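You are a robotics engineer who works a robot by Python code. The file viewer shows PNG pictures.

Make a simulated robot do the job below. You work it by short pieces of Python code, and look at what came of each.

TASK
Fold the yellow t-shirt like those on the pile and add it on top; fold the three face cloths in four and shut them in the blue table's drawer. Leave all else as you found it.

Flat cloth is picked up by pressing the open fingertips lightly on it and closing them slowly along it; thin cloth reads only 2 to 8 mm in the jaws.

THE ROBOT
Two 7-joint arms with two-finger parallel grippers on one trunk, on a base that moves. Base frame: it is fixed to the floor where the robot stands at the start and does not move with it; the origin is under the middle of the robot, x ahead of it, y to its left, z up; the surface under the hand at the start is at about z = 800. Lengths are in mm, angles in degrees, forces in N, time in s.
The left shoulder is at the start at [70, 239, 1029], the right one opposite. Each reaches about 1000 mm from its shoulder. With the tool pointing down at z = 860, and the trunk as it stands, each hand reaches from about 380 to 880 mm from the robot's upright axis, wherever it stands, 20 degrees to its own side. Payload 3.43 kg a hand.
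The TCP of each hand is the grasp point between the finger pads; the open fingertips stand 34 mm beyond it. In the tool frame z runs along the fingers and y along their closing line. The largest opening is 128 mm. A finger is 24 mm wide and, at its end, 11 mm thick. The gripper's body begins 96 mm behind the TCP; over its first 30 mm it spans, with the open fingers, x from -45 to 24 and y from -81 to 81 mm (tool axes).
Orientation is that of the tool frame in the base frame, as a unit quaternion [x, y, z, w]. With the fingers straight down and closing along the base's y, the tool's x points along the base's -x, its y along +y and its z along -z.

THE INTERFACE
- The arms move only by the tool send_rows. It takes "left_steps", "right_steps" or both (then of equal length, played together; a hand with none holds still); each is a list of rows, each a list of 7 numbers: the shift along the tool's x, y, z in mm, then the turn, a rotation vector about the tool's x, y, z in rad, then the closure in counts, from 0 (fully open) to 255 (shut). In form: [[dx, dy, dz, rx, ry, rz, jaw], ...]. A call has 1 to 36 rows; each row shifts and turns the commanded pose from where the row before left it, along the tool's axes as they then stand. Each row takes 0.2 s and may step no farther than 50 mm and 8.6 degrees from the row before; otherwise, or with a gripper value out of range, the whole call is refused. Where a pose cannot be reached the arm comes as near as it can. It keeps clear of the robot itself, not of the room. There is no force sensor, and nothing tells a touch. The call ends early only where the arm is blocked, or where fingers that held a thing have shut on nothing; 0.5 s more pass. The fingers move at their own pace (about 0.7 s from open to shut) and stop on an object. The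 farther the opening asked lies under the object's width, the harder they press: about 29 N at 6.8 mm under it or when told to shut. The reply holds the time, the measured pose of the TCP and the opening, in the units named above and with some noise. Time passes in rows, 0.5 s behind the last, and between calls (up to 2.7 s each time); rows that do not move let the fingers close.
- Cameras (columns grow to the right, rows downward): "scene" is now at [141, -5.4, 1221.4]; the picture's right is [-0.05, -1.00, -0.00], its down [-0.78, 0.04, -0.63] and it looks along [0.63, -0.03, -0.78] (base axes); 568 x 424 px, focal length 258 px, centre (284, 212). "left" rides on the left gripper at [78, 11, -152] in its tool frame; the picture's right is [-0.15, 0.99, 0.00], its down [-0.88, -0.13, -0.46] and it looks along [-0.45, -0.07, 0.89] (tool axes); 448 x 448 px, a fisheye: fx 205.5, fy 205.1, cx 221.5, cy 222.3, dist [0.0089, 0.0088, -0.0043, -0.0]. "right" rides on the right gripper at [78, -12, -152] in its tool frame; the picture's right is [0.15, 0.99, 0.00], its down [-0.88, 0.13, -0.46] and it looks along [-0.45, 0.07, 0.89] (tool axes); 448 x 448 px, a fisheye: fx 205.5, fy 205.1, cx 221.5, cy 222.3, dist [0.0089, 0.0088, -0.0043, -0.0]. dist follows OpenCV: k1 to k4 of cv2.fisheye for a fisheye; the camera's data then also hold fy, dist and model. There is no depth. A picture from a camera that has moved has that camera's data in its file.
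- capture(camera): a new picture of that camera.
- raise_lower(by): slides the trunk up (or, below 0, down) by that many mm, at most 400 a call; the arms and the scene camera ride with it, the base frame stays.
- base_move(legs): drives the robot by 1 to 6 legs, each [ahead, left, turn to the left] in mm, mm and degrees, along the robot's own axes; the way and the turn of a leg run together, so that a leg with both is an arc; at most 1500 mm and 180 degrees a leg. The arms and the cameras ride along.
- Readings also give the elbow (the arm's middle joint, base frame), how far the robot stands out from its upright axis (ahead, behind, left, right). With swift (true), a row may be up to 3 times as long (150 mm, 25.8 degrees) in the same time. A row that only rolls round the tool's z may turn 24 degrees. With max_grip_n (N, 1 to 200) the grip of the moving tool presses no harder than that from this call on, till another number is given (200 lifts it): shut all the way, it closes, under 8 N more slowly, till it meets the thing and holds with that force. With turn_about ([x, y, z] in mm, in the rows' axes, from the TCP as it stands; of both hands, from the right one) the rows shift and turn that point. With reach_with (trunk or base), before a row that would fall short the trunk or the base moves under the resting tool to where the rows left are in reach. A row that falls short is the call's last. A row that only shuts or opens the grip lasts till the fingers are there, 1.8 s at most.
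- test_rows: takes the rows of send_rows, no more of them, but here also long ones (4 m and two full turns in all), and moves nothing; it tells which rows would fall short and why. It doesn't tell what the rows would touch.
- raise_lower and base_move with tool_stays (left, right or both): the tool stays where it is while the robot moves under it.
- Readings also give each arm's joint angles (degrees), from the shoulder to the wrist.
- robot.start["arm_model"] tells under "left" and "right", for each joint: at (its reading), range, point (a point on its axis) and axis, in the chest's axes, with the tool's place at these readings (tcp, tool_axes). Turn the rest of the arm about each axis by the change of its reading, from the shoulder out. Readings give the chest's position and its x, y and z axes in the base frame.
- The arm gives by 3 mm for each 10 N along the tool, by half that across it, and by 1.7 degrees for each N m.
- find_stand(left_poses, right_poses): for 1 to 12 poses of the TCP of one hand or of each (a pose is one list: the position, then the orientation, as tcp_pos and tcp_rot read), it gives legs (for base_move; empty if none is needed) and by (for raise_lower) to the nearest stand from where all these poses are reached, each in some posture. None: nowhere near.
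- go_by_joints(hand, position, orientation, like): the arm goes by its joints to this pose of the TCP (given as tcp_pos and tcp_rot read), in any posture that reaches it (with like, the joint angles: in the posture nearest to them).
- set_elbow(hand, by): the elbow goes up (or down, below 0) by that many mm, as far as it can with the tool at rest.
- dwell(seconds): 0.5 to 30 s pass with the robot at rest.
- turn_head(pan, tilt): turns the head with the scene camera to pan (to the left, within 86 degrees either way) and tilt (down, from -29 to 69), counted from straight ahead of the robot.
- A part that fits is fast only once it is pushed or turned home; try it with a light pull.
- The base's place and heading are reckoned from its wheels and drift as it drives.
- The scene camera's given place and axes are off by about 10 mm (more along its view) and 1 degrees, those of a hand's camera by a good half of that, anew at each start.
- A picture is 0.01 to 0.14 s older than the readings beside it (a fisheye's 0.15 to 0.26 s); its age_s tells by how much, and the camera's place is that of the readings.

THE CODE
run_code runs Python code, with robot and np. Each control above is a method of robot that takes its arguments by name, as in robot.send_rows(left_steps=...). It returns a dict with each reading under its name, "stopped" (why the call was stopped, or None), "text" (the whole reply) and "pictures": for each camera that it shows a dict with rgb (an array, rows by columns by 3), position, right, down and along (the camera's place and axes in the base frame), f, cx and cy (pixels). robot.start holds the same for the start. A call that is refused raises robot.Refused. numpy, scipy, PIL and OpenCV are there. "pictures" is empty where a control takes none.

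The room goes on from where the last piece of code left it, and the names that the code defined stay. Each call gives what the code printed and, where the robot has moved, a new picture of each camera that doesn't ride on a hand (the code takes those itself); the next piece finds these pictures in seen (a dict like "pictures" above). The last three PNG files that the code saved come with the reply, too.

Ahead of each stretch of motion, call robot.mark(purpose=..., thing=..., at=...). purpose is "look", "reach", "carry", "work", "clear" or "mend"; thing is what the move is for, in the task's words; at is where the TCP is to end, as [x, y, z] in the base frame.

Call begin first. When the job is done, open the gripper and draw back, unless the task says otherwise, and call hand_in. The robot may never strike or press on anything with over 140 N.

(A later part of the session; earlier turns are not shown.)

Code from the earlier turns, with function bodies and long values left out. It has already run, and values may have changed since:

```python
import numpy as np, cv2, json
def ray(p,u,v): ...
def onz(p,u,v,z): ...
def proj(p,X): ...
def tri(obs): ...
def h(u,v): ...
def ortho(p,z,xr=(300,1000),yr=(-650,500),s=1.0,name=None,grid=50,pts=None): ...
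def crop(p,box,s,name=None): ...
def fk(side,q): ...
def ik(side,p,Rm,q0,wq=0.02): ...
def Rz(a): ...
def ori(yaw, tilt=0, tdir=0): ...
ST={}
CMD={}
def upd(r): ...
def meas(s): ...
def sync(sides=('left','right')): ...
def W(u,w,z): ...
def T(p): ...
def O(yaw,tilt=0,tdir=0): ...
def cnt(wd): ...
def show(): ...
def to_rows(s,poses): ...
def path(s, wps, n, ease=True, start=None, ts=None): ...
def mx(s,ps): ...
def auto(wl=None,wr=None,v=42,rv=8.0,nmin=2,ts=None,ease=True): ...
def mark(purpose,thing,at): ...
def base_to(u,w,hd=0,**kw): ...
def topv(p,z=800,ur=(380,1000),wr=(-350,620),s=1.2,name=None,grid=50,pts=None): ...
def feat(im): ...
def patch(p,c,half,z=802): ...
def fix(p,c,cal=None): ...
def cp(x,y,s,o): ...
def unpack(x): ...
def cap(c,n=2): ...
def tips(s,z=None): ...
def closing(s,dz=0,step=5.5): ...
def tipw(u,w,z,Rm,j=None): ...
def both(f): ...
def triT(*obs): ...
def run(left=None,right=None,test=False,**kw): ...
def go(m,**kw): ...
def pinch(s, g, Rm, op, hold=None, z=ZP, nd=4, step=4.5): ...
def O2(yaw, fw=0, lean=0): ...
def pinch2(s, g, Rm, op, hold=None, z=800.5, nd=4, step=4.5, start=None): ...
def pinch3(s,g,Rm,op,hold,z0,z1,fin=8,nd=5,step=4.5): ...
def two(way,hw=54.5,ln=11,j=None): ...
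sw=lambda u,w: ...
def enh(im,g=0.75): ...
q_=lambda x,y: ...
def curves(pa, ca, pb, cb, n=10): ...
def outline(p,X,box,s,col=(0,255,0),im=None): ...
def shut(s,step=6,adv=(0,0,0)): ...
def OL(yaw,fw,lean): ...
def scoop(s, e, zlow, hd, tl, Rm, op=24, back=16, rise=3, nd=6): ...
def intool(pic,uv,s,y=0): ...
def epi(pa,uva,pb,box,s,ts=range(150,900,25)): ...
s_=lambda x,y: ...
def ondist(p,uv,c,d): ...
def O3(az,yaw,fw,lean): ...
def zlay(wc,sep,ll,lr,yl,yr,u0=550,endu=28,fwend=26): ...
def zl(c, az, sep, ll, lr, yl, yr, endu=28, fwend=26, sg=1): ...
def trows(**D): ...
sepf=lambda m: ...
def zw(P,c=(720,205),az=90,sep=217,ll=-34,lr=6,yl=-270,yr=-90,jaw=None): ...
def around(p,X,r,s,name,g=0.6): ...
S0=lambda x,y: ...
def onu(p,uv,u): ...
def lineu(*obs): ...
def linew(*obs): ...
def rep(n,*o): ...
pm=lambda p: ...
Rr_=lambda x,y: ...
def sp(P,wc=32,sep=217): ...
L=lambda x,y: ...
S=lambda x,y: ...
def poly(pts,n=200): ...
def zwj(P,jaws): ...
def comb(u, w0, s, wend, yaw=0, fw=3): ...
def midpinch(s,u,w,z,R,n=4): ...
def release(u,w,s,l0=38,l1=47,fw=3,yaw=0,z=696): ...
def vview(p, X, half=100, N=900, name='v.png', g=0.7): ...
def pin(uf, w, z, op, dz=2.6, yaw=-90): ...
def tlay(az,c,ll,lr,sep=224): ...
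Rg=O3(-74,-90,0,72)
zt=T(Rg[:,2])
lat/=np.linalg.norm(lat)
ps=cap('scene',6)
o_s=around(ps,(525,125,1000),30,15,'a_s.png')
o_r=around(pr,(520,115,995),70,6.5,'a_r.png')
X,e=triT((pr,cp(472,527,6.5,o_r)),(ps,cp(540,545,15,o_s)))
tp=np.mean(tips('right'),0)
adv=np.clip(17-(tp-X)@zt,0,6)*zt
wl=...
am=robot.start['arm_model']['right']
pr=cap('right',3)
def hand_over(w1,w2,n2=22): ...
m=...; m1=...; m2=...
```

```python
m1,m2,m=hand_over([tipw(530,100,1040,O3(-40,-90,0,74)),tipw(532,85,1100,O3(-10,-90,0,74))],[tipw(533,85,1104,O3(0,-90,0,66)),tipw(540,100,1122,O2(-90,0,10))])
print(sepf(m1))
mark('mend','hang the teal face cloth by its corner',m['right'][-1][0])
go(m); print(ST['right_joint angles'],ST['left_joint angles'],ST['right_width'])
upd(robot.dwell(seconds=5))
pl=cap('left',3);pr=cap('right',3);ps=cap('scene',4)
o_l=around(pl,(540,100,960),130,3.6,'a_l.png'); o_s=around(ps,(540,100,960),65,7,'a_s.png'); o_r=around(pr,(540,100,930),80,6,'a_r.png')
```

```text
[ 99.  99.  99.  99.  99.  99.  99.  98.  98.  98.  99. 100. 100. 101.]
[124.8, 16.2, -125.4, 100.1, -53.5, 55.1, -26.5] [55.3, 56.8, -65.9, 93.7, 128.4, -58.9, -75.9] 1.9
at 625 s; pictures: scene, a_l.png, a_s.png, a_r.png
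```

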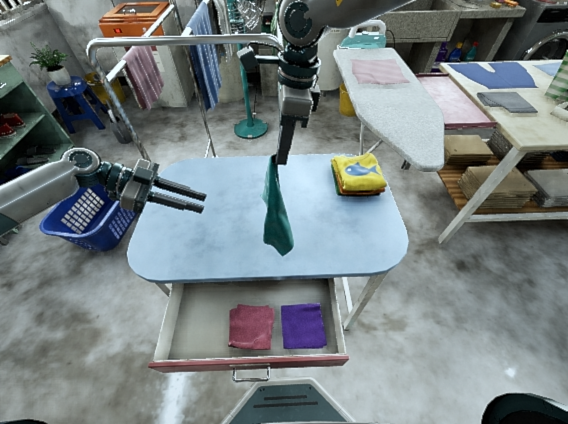

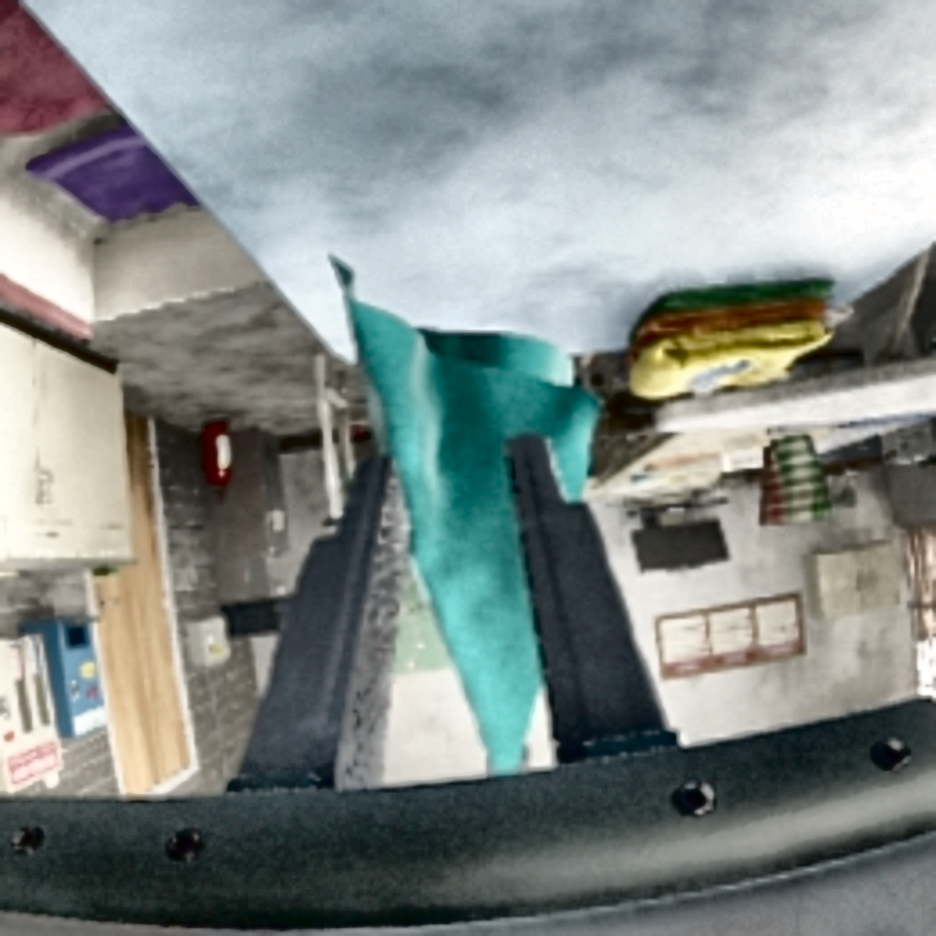

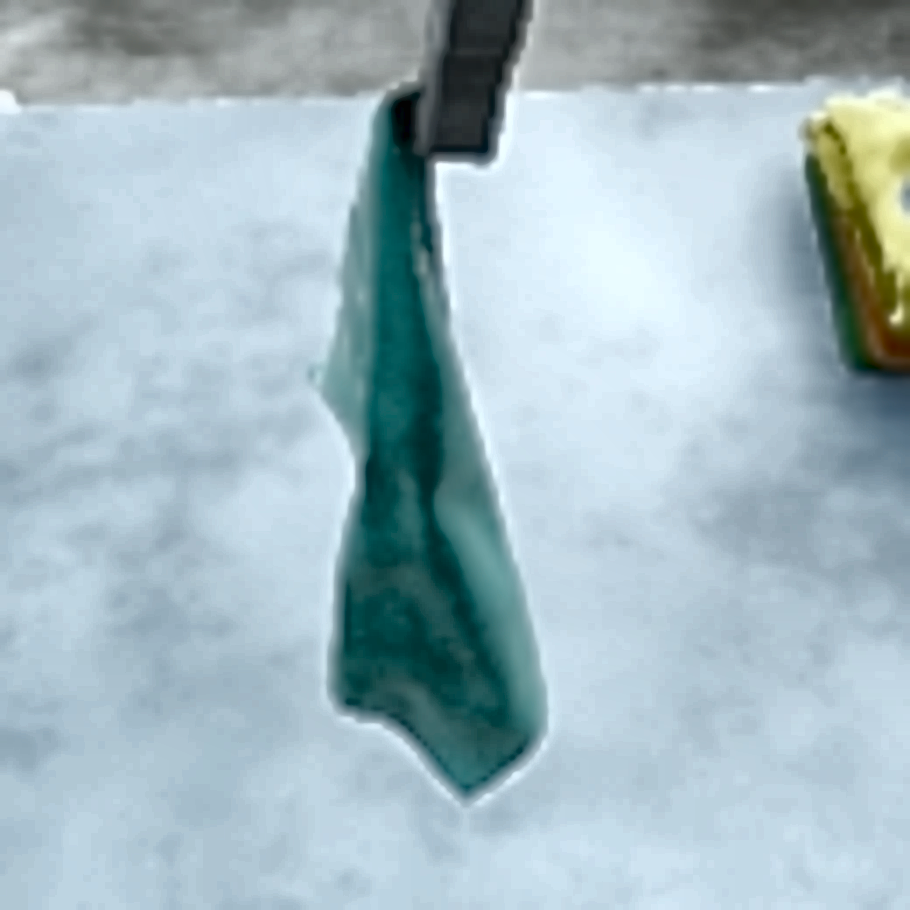

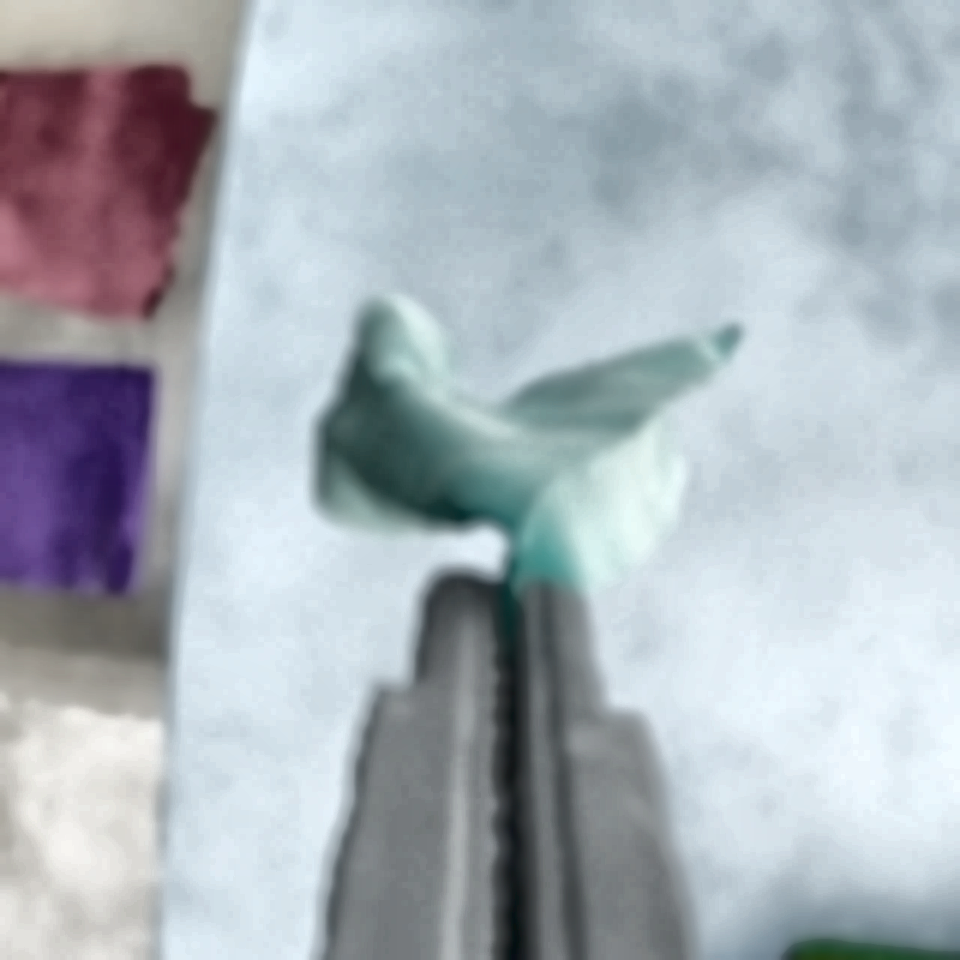

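```python
print(triT((pr,cp(740,328,6,o_r)),(ps,cp(315,375,7,o_s))))
for b in[(598,402),(575,500),(572,385)]: print(b,triT((pr,cp(740,328,6,o_r)),(pl,cp(*b,3.6,o_l))))
print('bottom',triT((ps,cp(467,800,7,o_s)),(pl,cp(332,257,3.6,o_l))))
upd(robot.dwell(seconds=1.5))
pl=cap('left',3);pr=cap('right',3);ps=cap('scene',4)
o_l=around(pl,(580,110,930),50,9,'a_l.png'); o_s=around(ps,(540,100,960),65,7,'a_s.png'); o_r=around(pr,(540,100,930),80,6,'a_r.png')
```

```text
(array([609., 159., 939.]), [1.1, 1.1])
(598, 402) (array([608., 160., 943.]), [0.1, 0.1])
(575, 500) (array([594., 158., 988.]), [3.9, 3.9])
(572, 385) (array([603., 160., 934.]), [6.3, 6.3])
bottom (array([474., 102., 819.]), [2.2, 2.2])
at 626 s; pictures: scene, a_l.png, a_s.png, a_r.png
```

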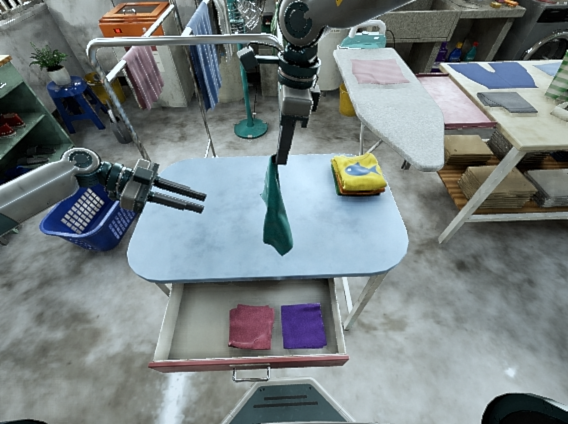

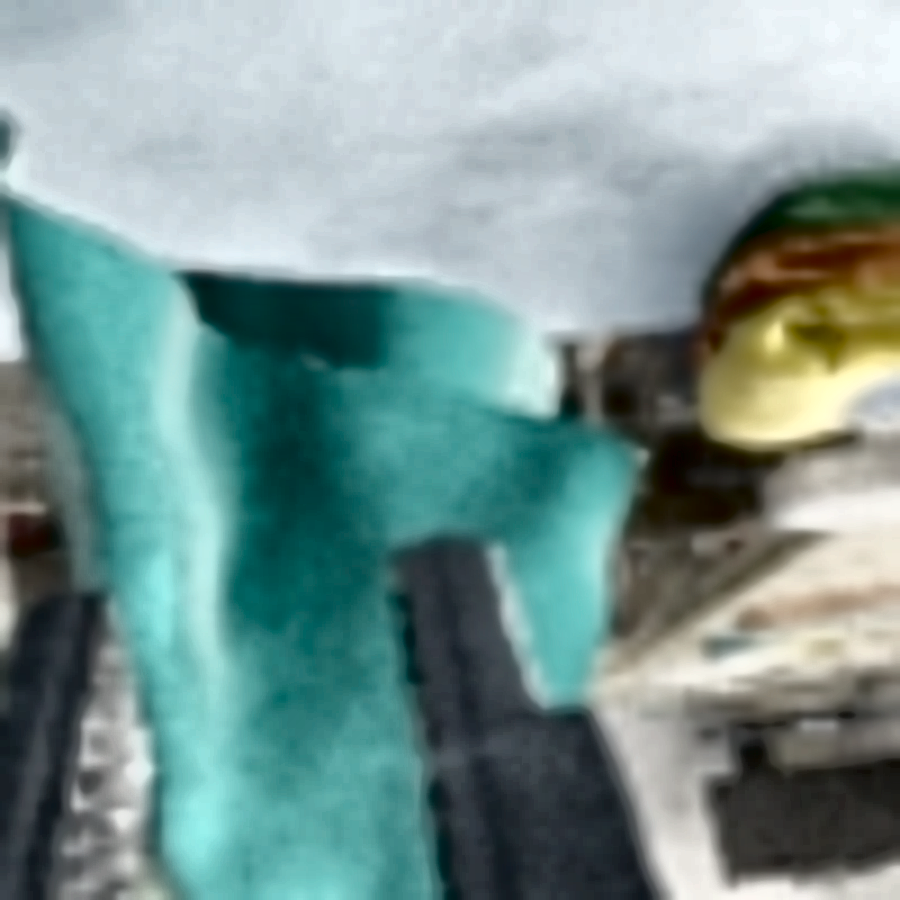

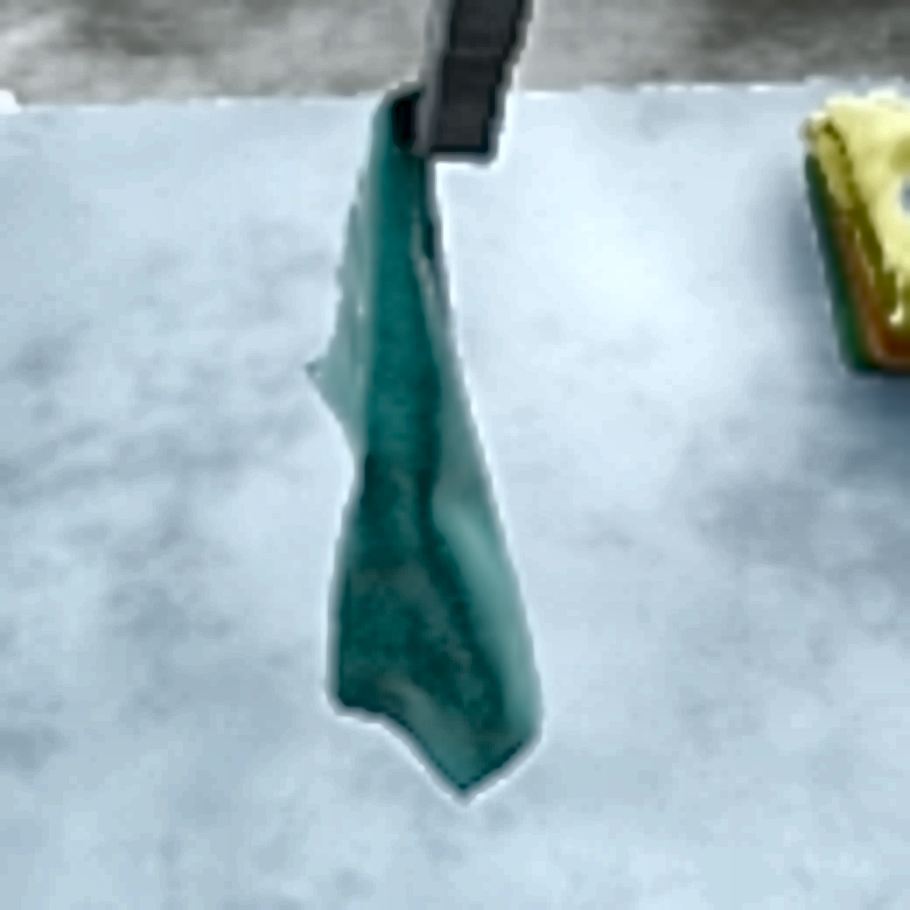

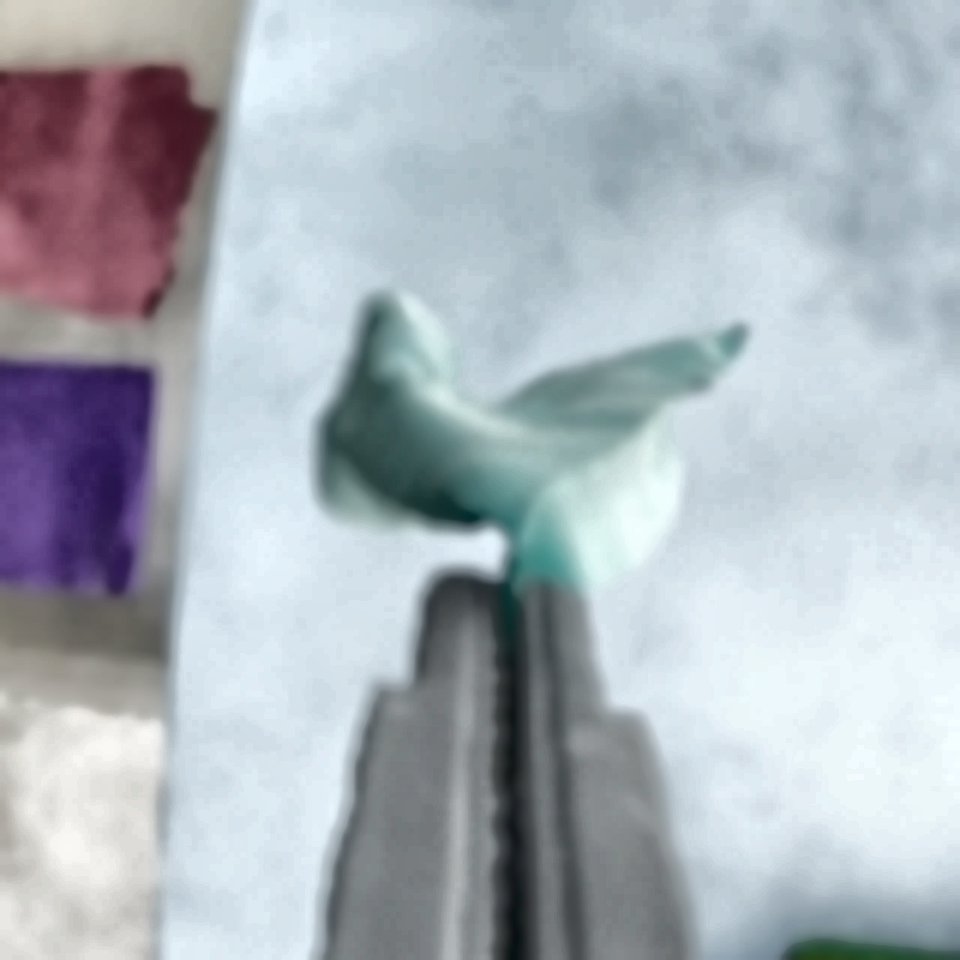

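```python
n=17
x=np.arange(1,n+1)/n; sj=10*x**3-15*x**4+6*x**5
Rp=[tipw(540,100,1122+6*s,O3(55*s,-90,0,10),255) for s in sj]
Lp=path('left',[tipw(537,252,972,O3(-6,-90,0,-68),cnt(32))],n)
m=dict(left=Lp,right=Rp); print(mx('left',Lp),mx('right',Rp),trows(**m))
mark('mend','teal face cloth, second corner',Lp[-1][0])
go(m); upd(robot.dwell(seconds=3))
pl=cap('left',3);pr=cap('right',3);ps=cap('scene',4)
o_l=around(pl,(532,185,950),80,6,'a_l.png'); o_s=around(ps,(535,170,960),45,10,'a_s.png'); o_r=around(pr,(535,160,940),65,7,'a_r.png')
```

```text
(np.float64(3.7319245436289257), np.float64(0.6891617307069707)) (np.float64(0.9080153911038898), np.float64(6.052197510030943)) OK
at 633 s; pictures: scene, a_l.png, a_s.png, a_r.png
```

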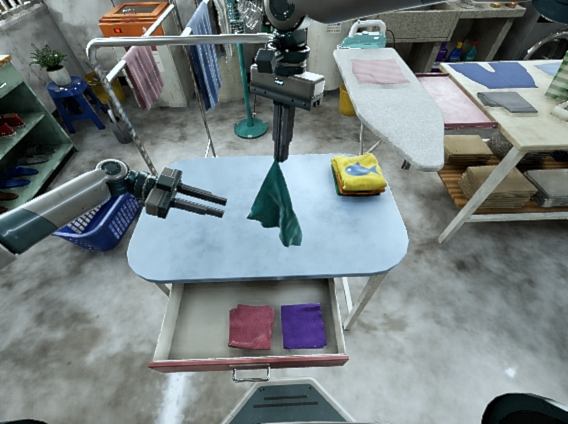

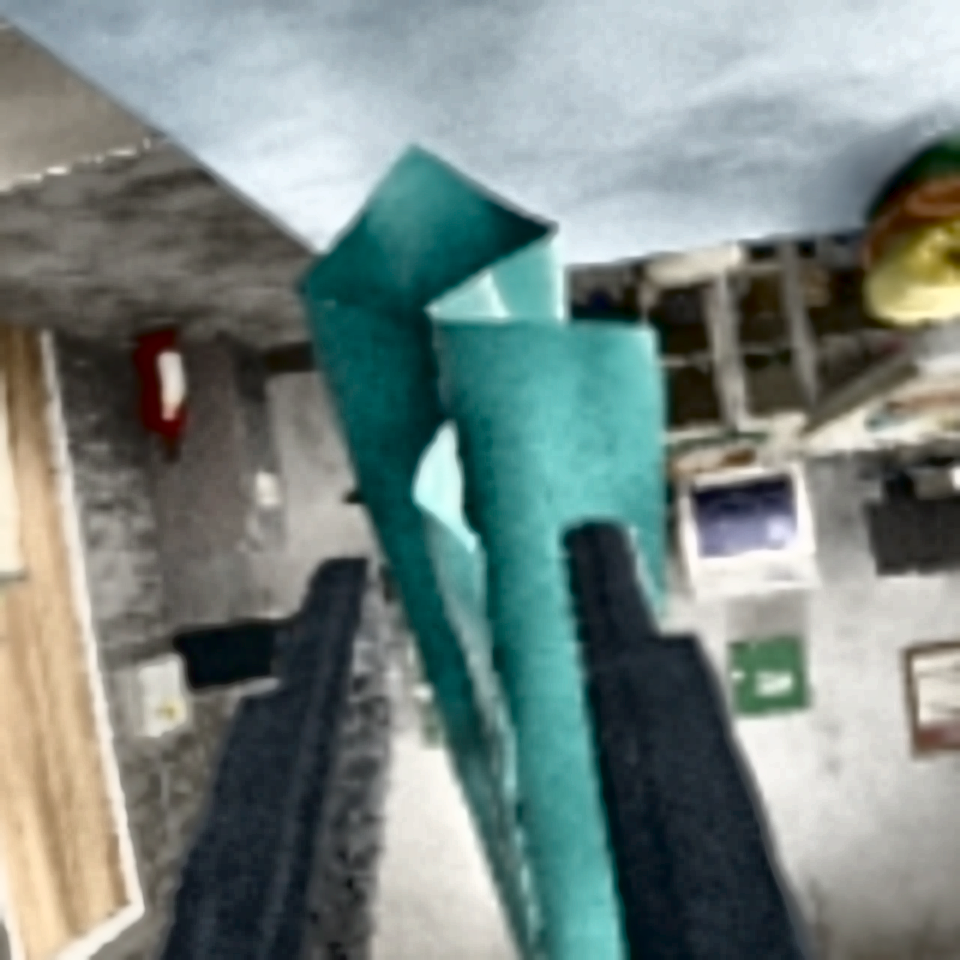

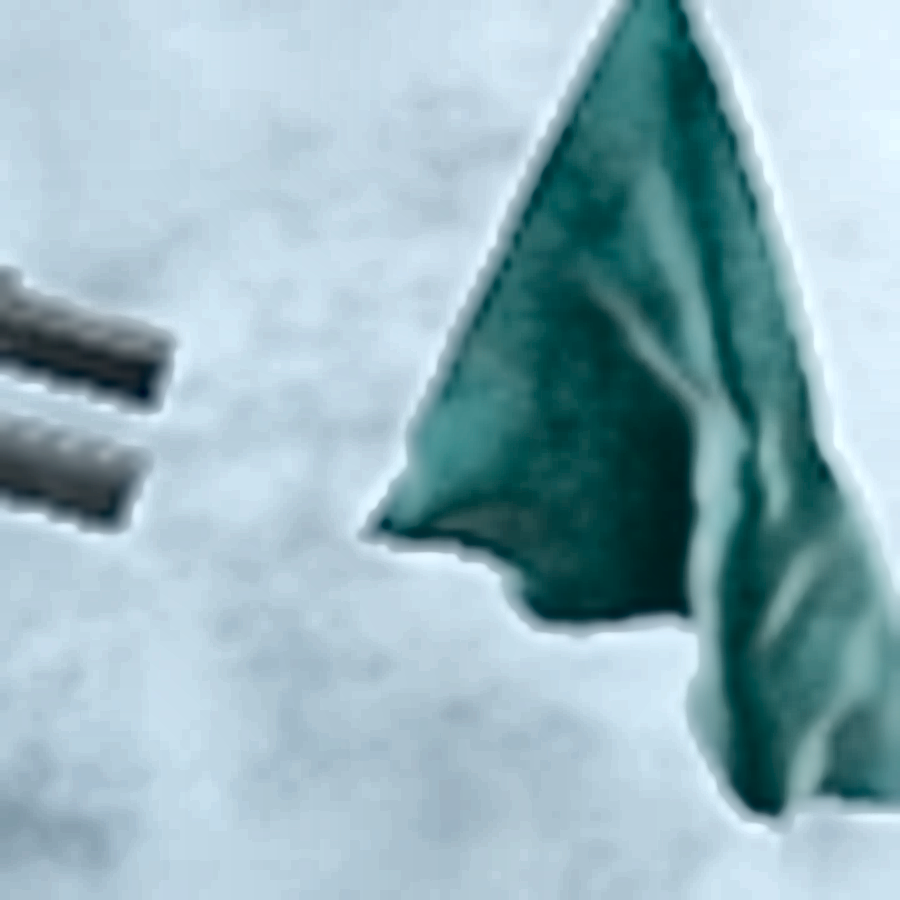

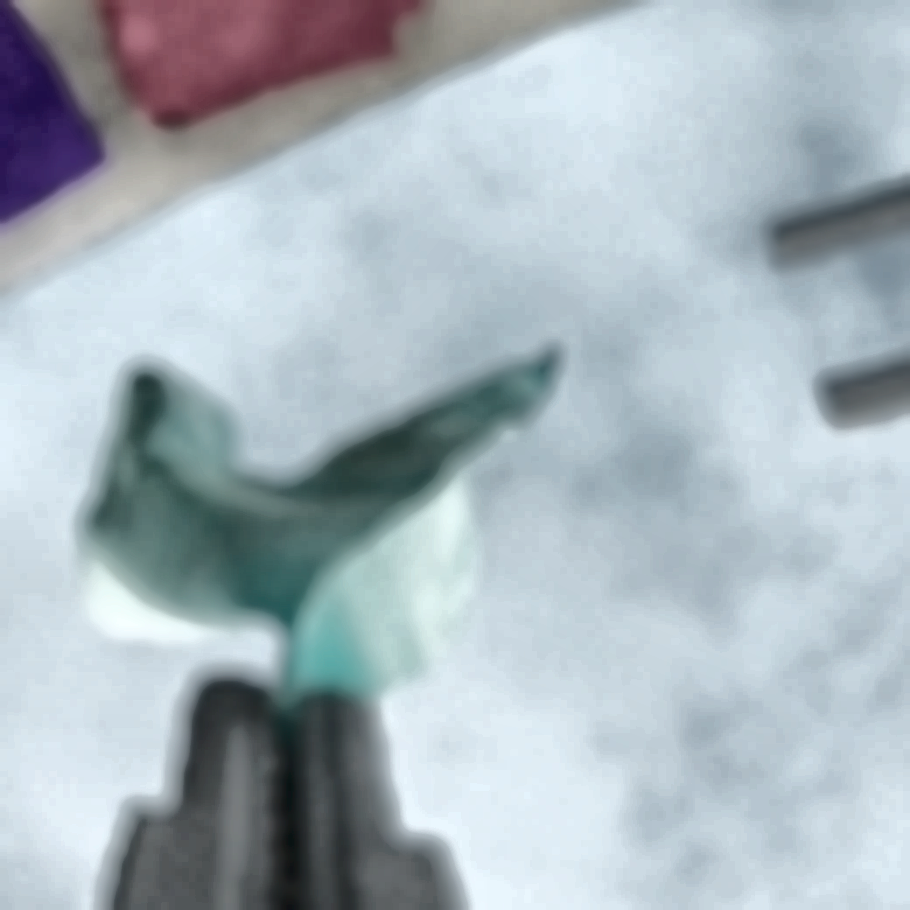

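```python
Cn,e=triT((pl,cp(413,490,6,o_l)),(ps,cp(365,537,10,o_s)),(pr,cp(558,345,7,o_r))); print(Cn,e)
print('lower',triT((pl,cp(447,420,6,o_l)),(ps,cp(480,553,10,o_s))),'upper',triT((pl,cp(478,548,6,o_l)),(ps,cp(408,455,10,o_s))))
Rg=O3(-2,-90,0,-68); zt=T(Rg[:,2]); print(zt)
G=Cn+[3,0,6]+19*zt; print(G)
m=auto(wl=[tipw(*(G-45*zt),Rg,cnt(32)),tipw(*(G-4*zt),Rg,cnt(32))],v=15); print(len(m['left']))
go(m)
pl=cap('left',3);pr=cap('right',3);ps=cap('scene',4)
o_l=around(pl,Cn,60,8,'a_l.png'); o_s=around(ps,Cn,30,15,'a_s.png'); o_r=around(pr,Cn,40,11,'a_r.png')
```

```text
[518. 195. 949.] [0.3, 0.4, 0.3]
lower (array([522., 166., 933.]), [0.1, 0.1]) upper (array([529., 183., 965.]), [1.9, 1.9])
[-0.03235825 -0.92661904 -0.37460659]
[520.38519325 177.39423825 947.88247473]
8
at 635 s; pictures: scene, a_l.png, a_s.png, a_r.png
```

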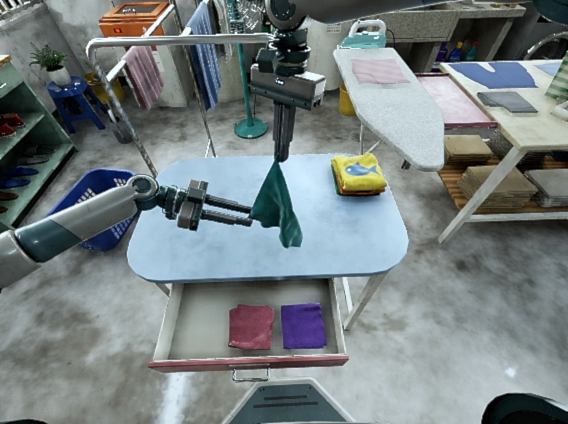

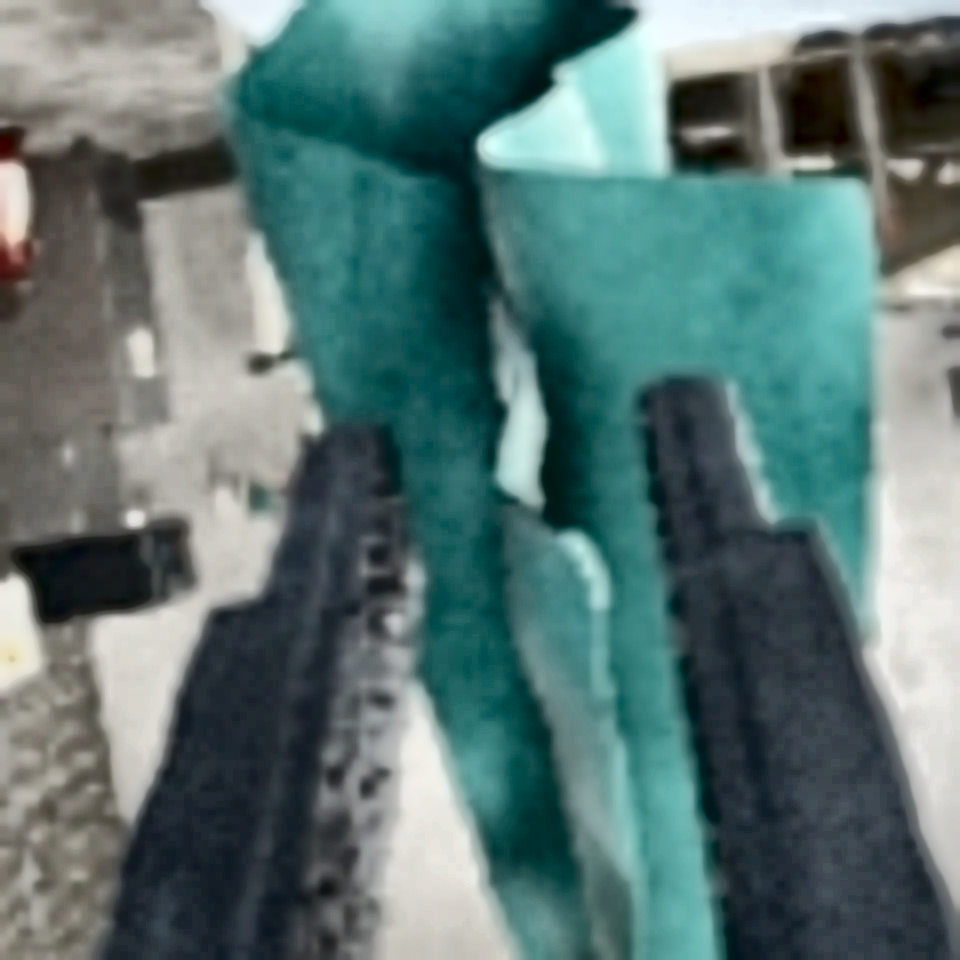

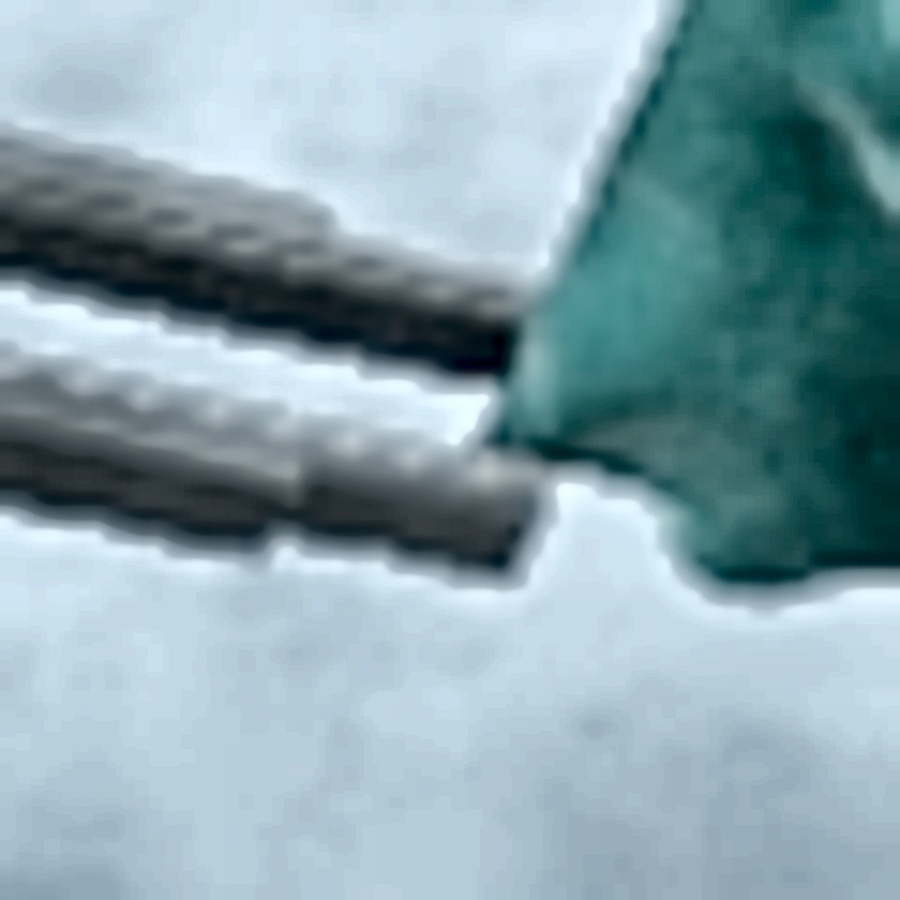

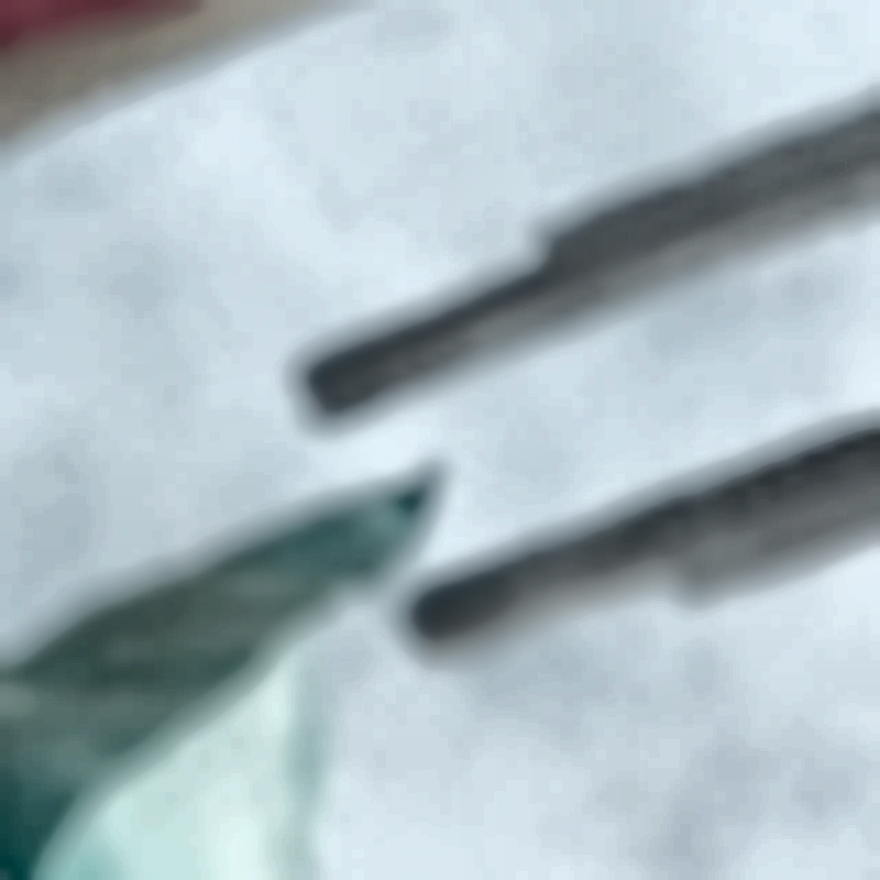

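```python
adv=7*zt
go(dict(left=shut('left',step=6,adv=adv)+[(CMD['left'][0]+W(*adv),Rg,255)]))
print(ST['left_width'],ST['right_width'])
tp=lambda s:T(CMD[s][0]+34*CMD[s][1][:,2])
R0=tp('right'); L0=tp('left'); d0=L0-R0; s0=np.linalg.norm(d0); d0/=s0; d1=np.array([-1,0,0.]); ang=np.arccos(d0@d1); print(s0)
n=24; x=np.arange(1,n+1)/n; sj=10*x**3-15*x**4+6*x**5; sjr=np.sin(x*np.pi/2)**2
R1=np.array([628,95,1085.]); Lp=[];Rp=[]
for s,q in zip(sj,sjr):
    Rt=R0+(R1-R0)*np.array([s,s,s**2]); d=(np.sin((1-q)*ang)*d0+np.sin(q*ang)*d1)/np.sin(ang); d=Rz(-22*np.sin(np.pi*q))@d; sep=s0+(216-s0)*q-8*np.sin(np.pi*q)
    Rp.append(tipw(*Rt,O3(55+35*q,-90,-8*q,10-7*q),255)); Lp.append(tipw(*(Rt+d*sep),O3(-2+92*q,-90,-8*q,-68+54*q),255))
m=dict(left=Lp,right=Rp); print(mx('left',Lp),mx('right',Rp),sepf(m),trows(**m))
cl=[]
for a,b in zip(Lp,Rp):
    cam=b[0]+b[1]@np.array([78,-12,-152]); pts=[a[0]+a[1]@np.array([xx,yy,zz]) for xx in(-45,24) for yy in(-81,0,81) for zz in(-96,-126,-170)]+[a[0]+a[1][:,2]*zz for zz in(34,0,-50)]
    cl.append(min(np.linalg.norm(cam-p_) for p_ in pts))
print(np.round(cl))
pr=cap('right',3);ps=cap('scene',4); o_s=around(ps,Cn,30,15,'a_s.png'); o_r=around(pr,Cn,40,11,'a_r.png')
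```

```text
1.9 1.9
196.98804355102845
(np.float64(19.017956623805553), np.float64(6.7802446890861585)) (np.float64(7.546705813750618), np.float64(2.4194855129325594)) [197. 197. 197. 197. 196. 196. 196. 196. 196. 197. 197. 198. 200. 202.
 204. 206. 208. 210. 211. 213. 214. 215. 216. 216.] OK
[331. 328. 325. 319. 313. 306. 298. 289. 278. 267. 256. 244. 231. 219.
 206. 195. 183. 173. 165. 158. 152. 148. 146. 145.]
at 637 s; pictures: scene, a_s.png, a_r.png
```

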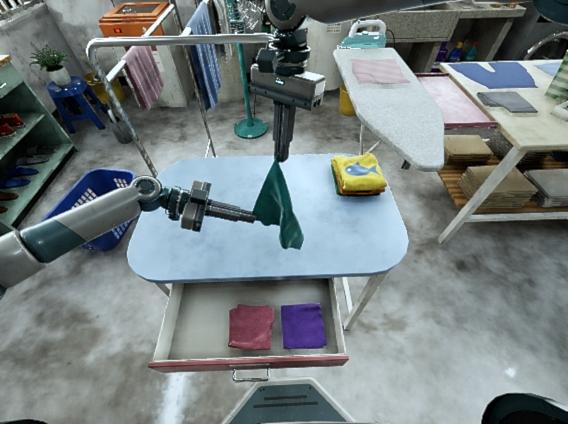

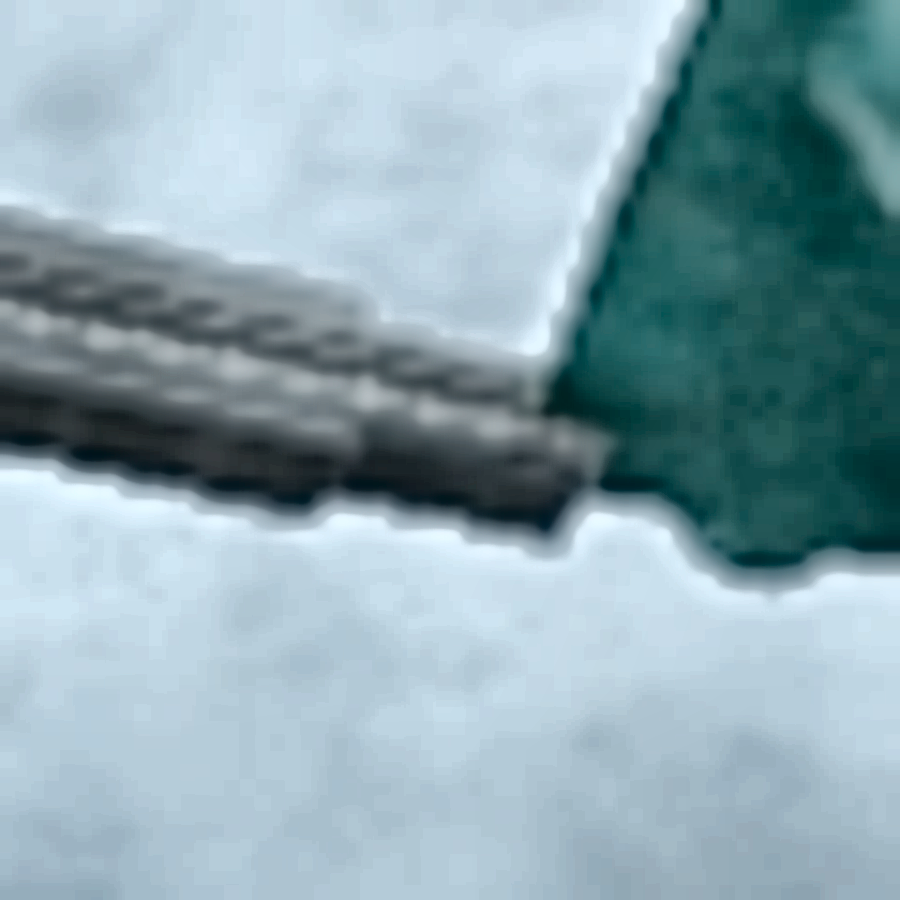

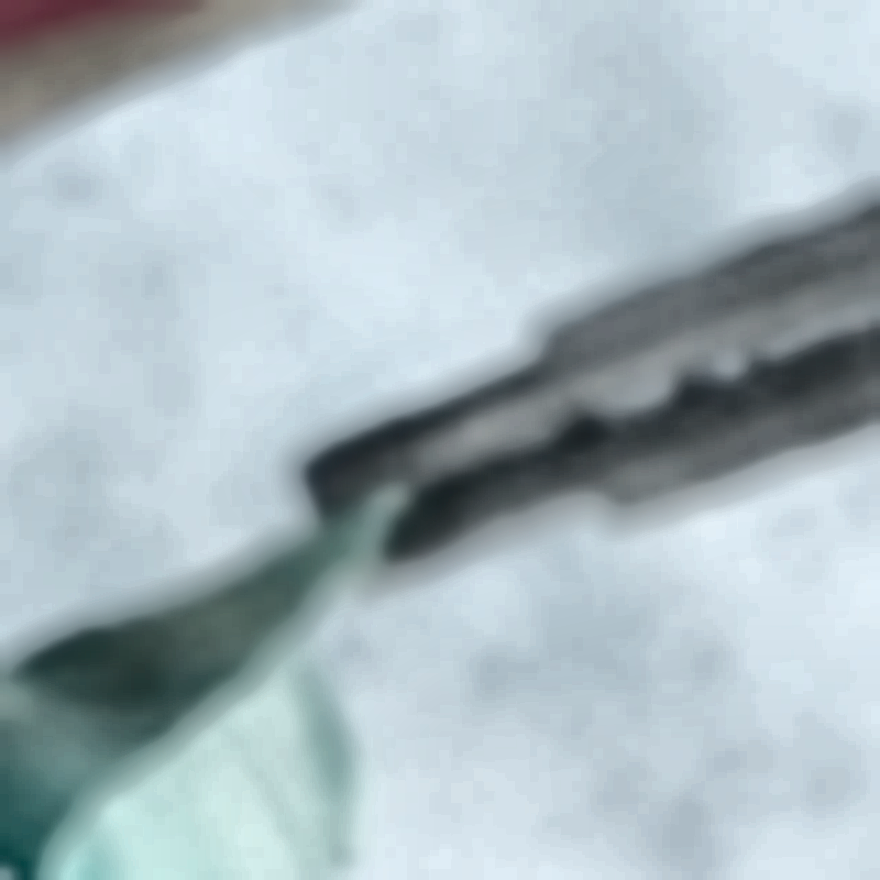

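```python
mark('mend','spread the teal face cloth for folding',Lp[-1][0])
go(m); upd(robot.dwell(seconds=2))
print(ST['left_width'],ST['right_width'],ST['left_joint angles'],ST['right_joint angles'])
pl=cap('left',3);pr=cap('right',3);ps=cap('scene',4)
o_s=around(ps,(520,95,960),70,6.5,'a_s.png')
o_l=around(pl,(500,95,960),130,3.6,'a_l.png')
o_r=around(pr,(520,95,960),150,3,'a_r.png')
```

```text
1.9 1.9 [87.5, 16.6, -79.2, 130.2, 78.3, -97.7, 112.3] [108.5, 5.0, -115.0, 70.5, -66.1, 83.8, -121.3]
at 645 s; pictures: scene, a_s.png, a_l.png, a_r.png
```

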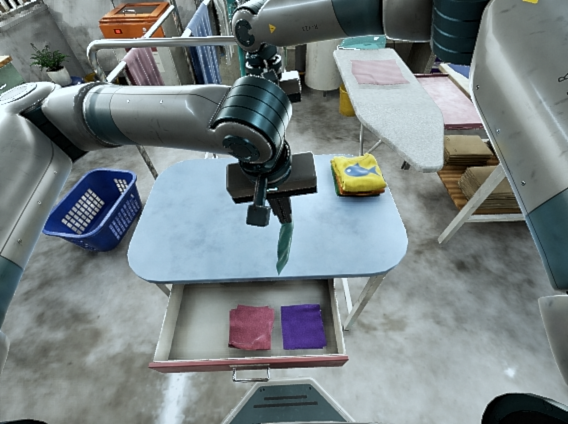

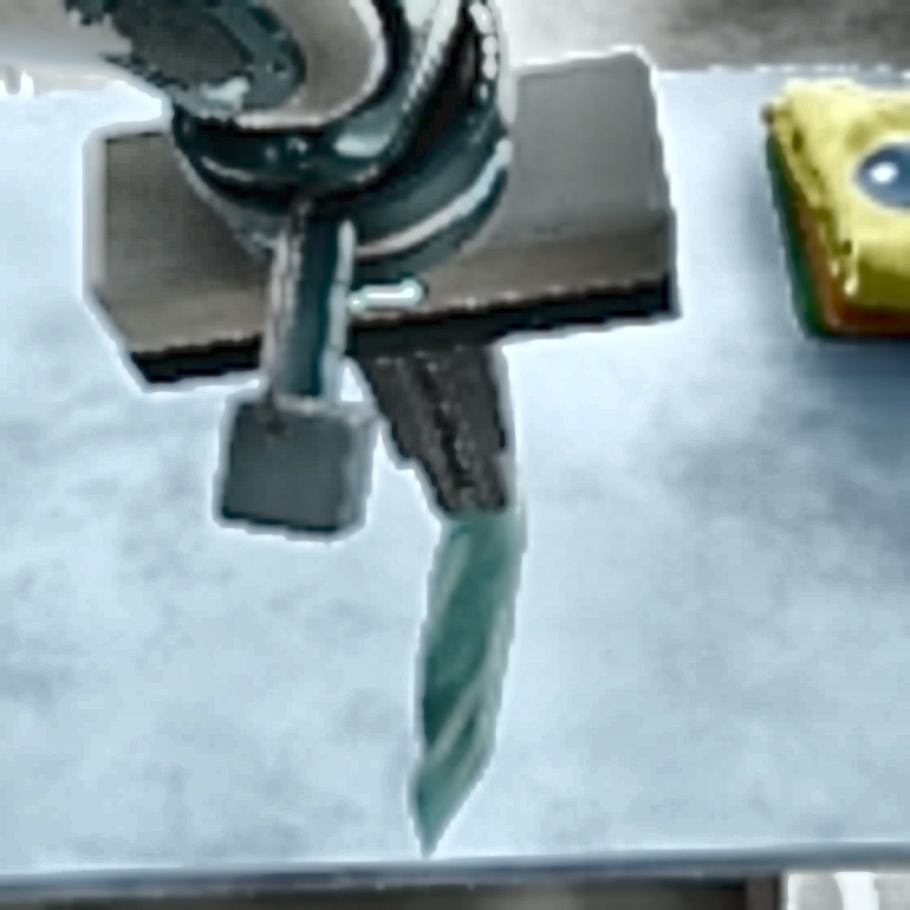

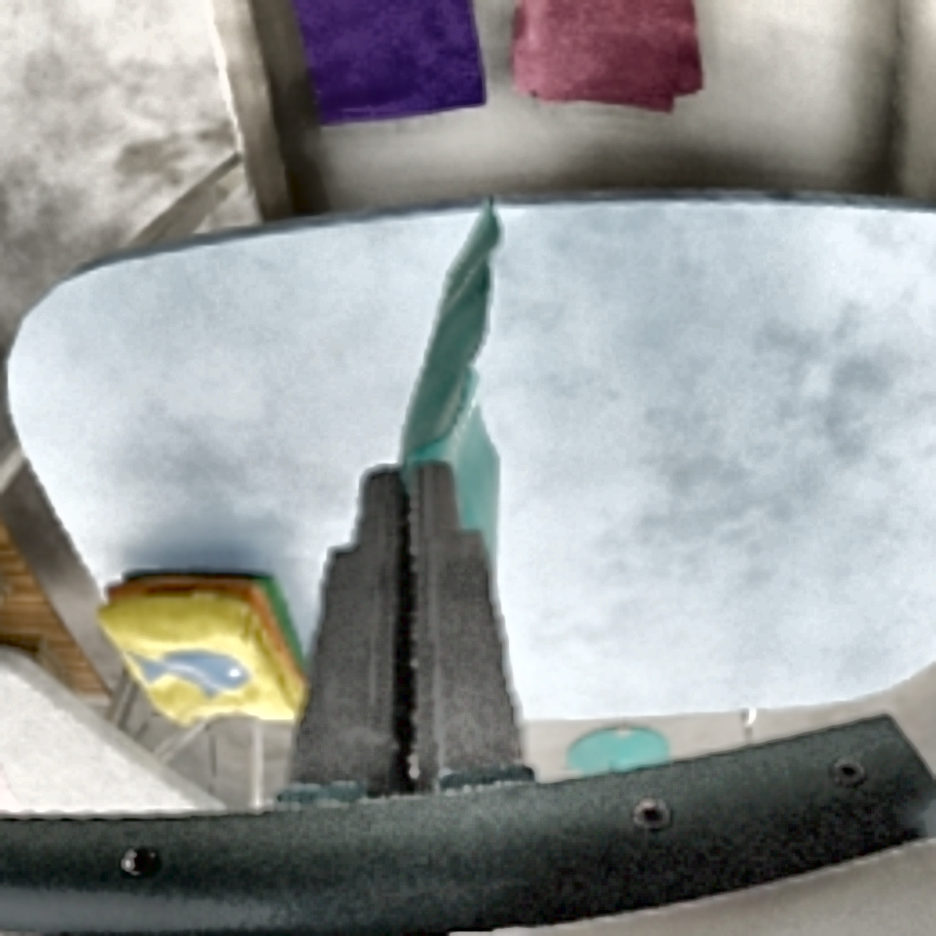

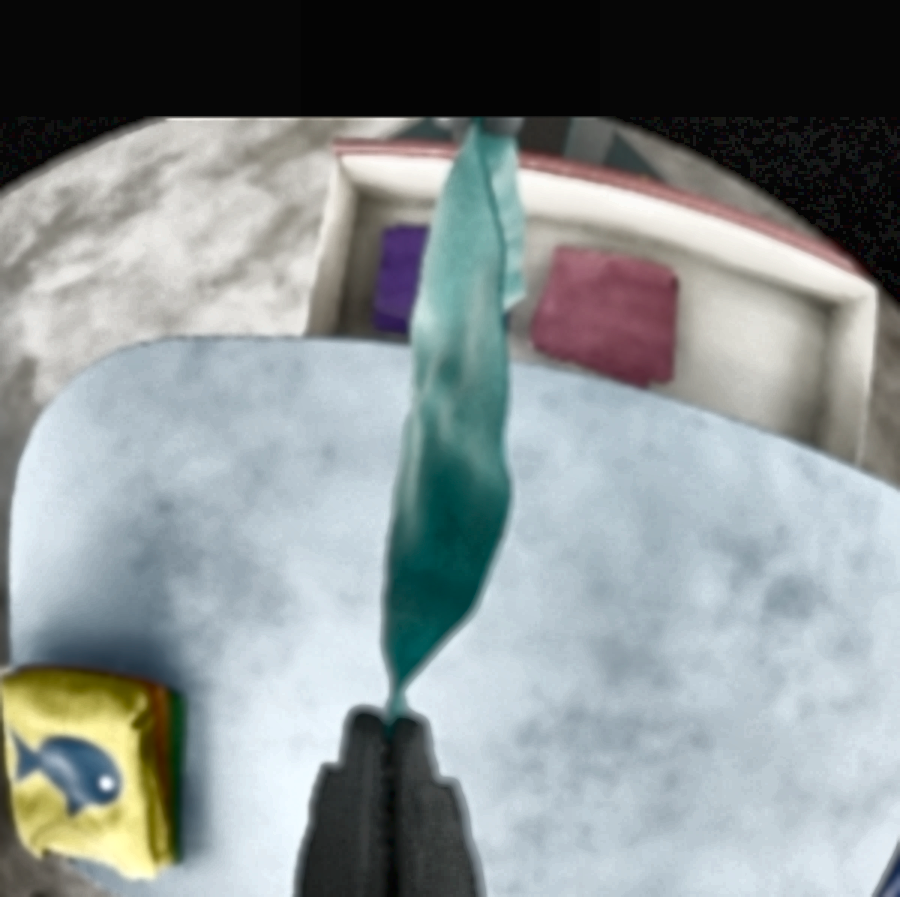

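```python
print(triT((pl,cp(490,198,3.6,o_l)),(ps,cp(428,855,6.5,o_s)),(pr,cp(523,297,3,o_r))))
print('edge L',[T(onz(pl,*cp(x_,y_,3.6,o_l),800)).round() for x_,y_ in[(400,215),(600,202),(800,204)]])
print('edge R',[T(onz(pr,*cp(x_,y_,3,o_r),800)).round() for x_,y_ in[(380,343),(560,372),(700,405)]])
print('edge S',[T(onz(ps,*cp(x_,y_,6.5,o_s),800)).round() for x_,y_ in[(100,870),(430,858),(800,843)]])
print(np.mean(tips('left'),0),np.mean(tips('right'),0))
```

```text
(array([394., 116., 863.]), [2.6, 2.2, 4.1])
edge L [array([419.,  56., 800.]), array([421., 178., 800.]), array([423., 307., 800.])]
edge R [array([421.,  24., 800.]), array([424., 157., 800.]), array([421., 265., 800.])]
edge S [array([422., 262., 800.]), array([420., 114., 800.]), array([419., -52., 800.])]
[ 412.36495681   92.76830999 1085.92897849] [ 628.34611299   93.53303417 1086.17699407]
at 645 s; pictures: none, as the robot has not moved
```

```python
c=(520,100)
Pway=[(-6,1052,-11),(7,1022,-14),(52,978,-16),(114,925,-16),(146,900,-12)]
Z=zw(Pway,c=c,az=90,sep=224,ll=-16,lr=2,yl=-90,yr=-90)
m=auto(**Z,v=20); print(len(m['left']),trows(**m))
mark('work','fold the teal face cloth in half',m['left'][-1][0])
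go(m); print(ST['left_width'],ST['right_width'])
pl=cap('left',3);pr=cap('right',3);ps=cap('scene',4)
o_s=around(ps,(520,170,830),65,7,'a_s.png')
topv(pl,801,(360,680),(30,330),2.8,'a_l.png')
topv(pr,801,(360,680),(30,330),2.8,'a_r.png')
```

```text
16 OK
1.9 1.9
at 650 s; pictures: scene, a_s.png, a_l.png, a_r.png
```

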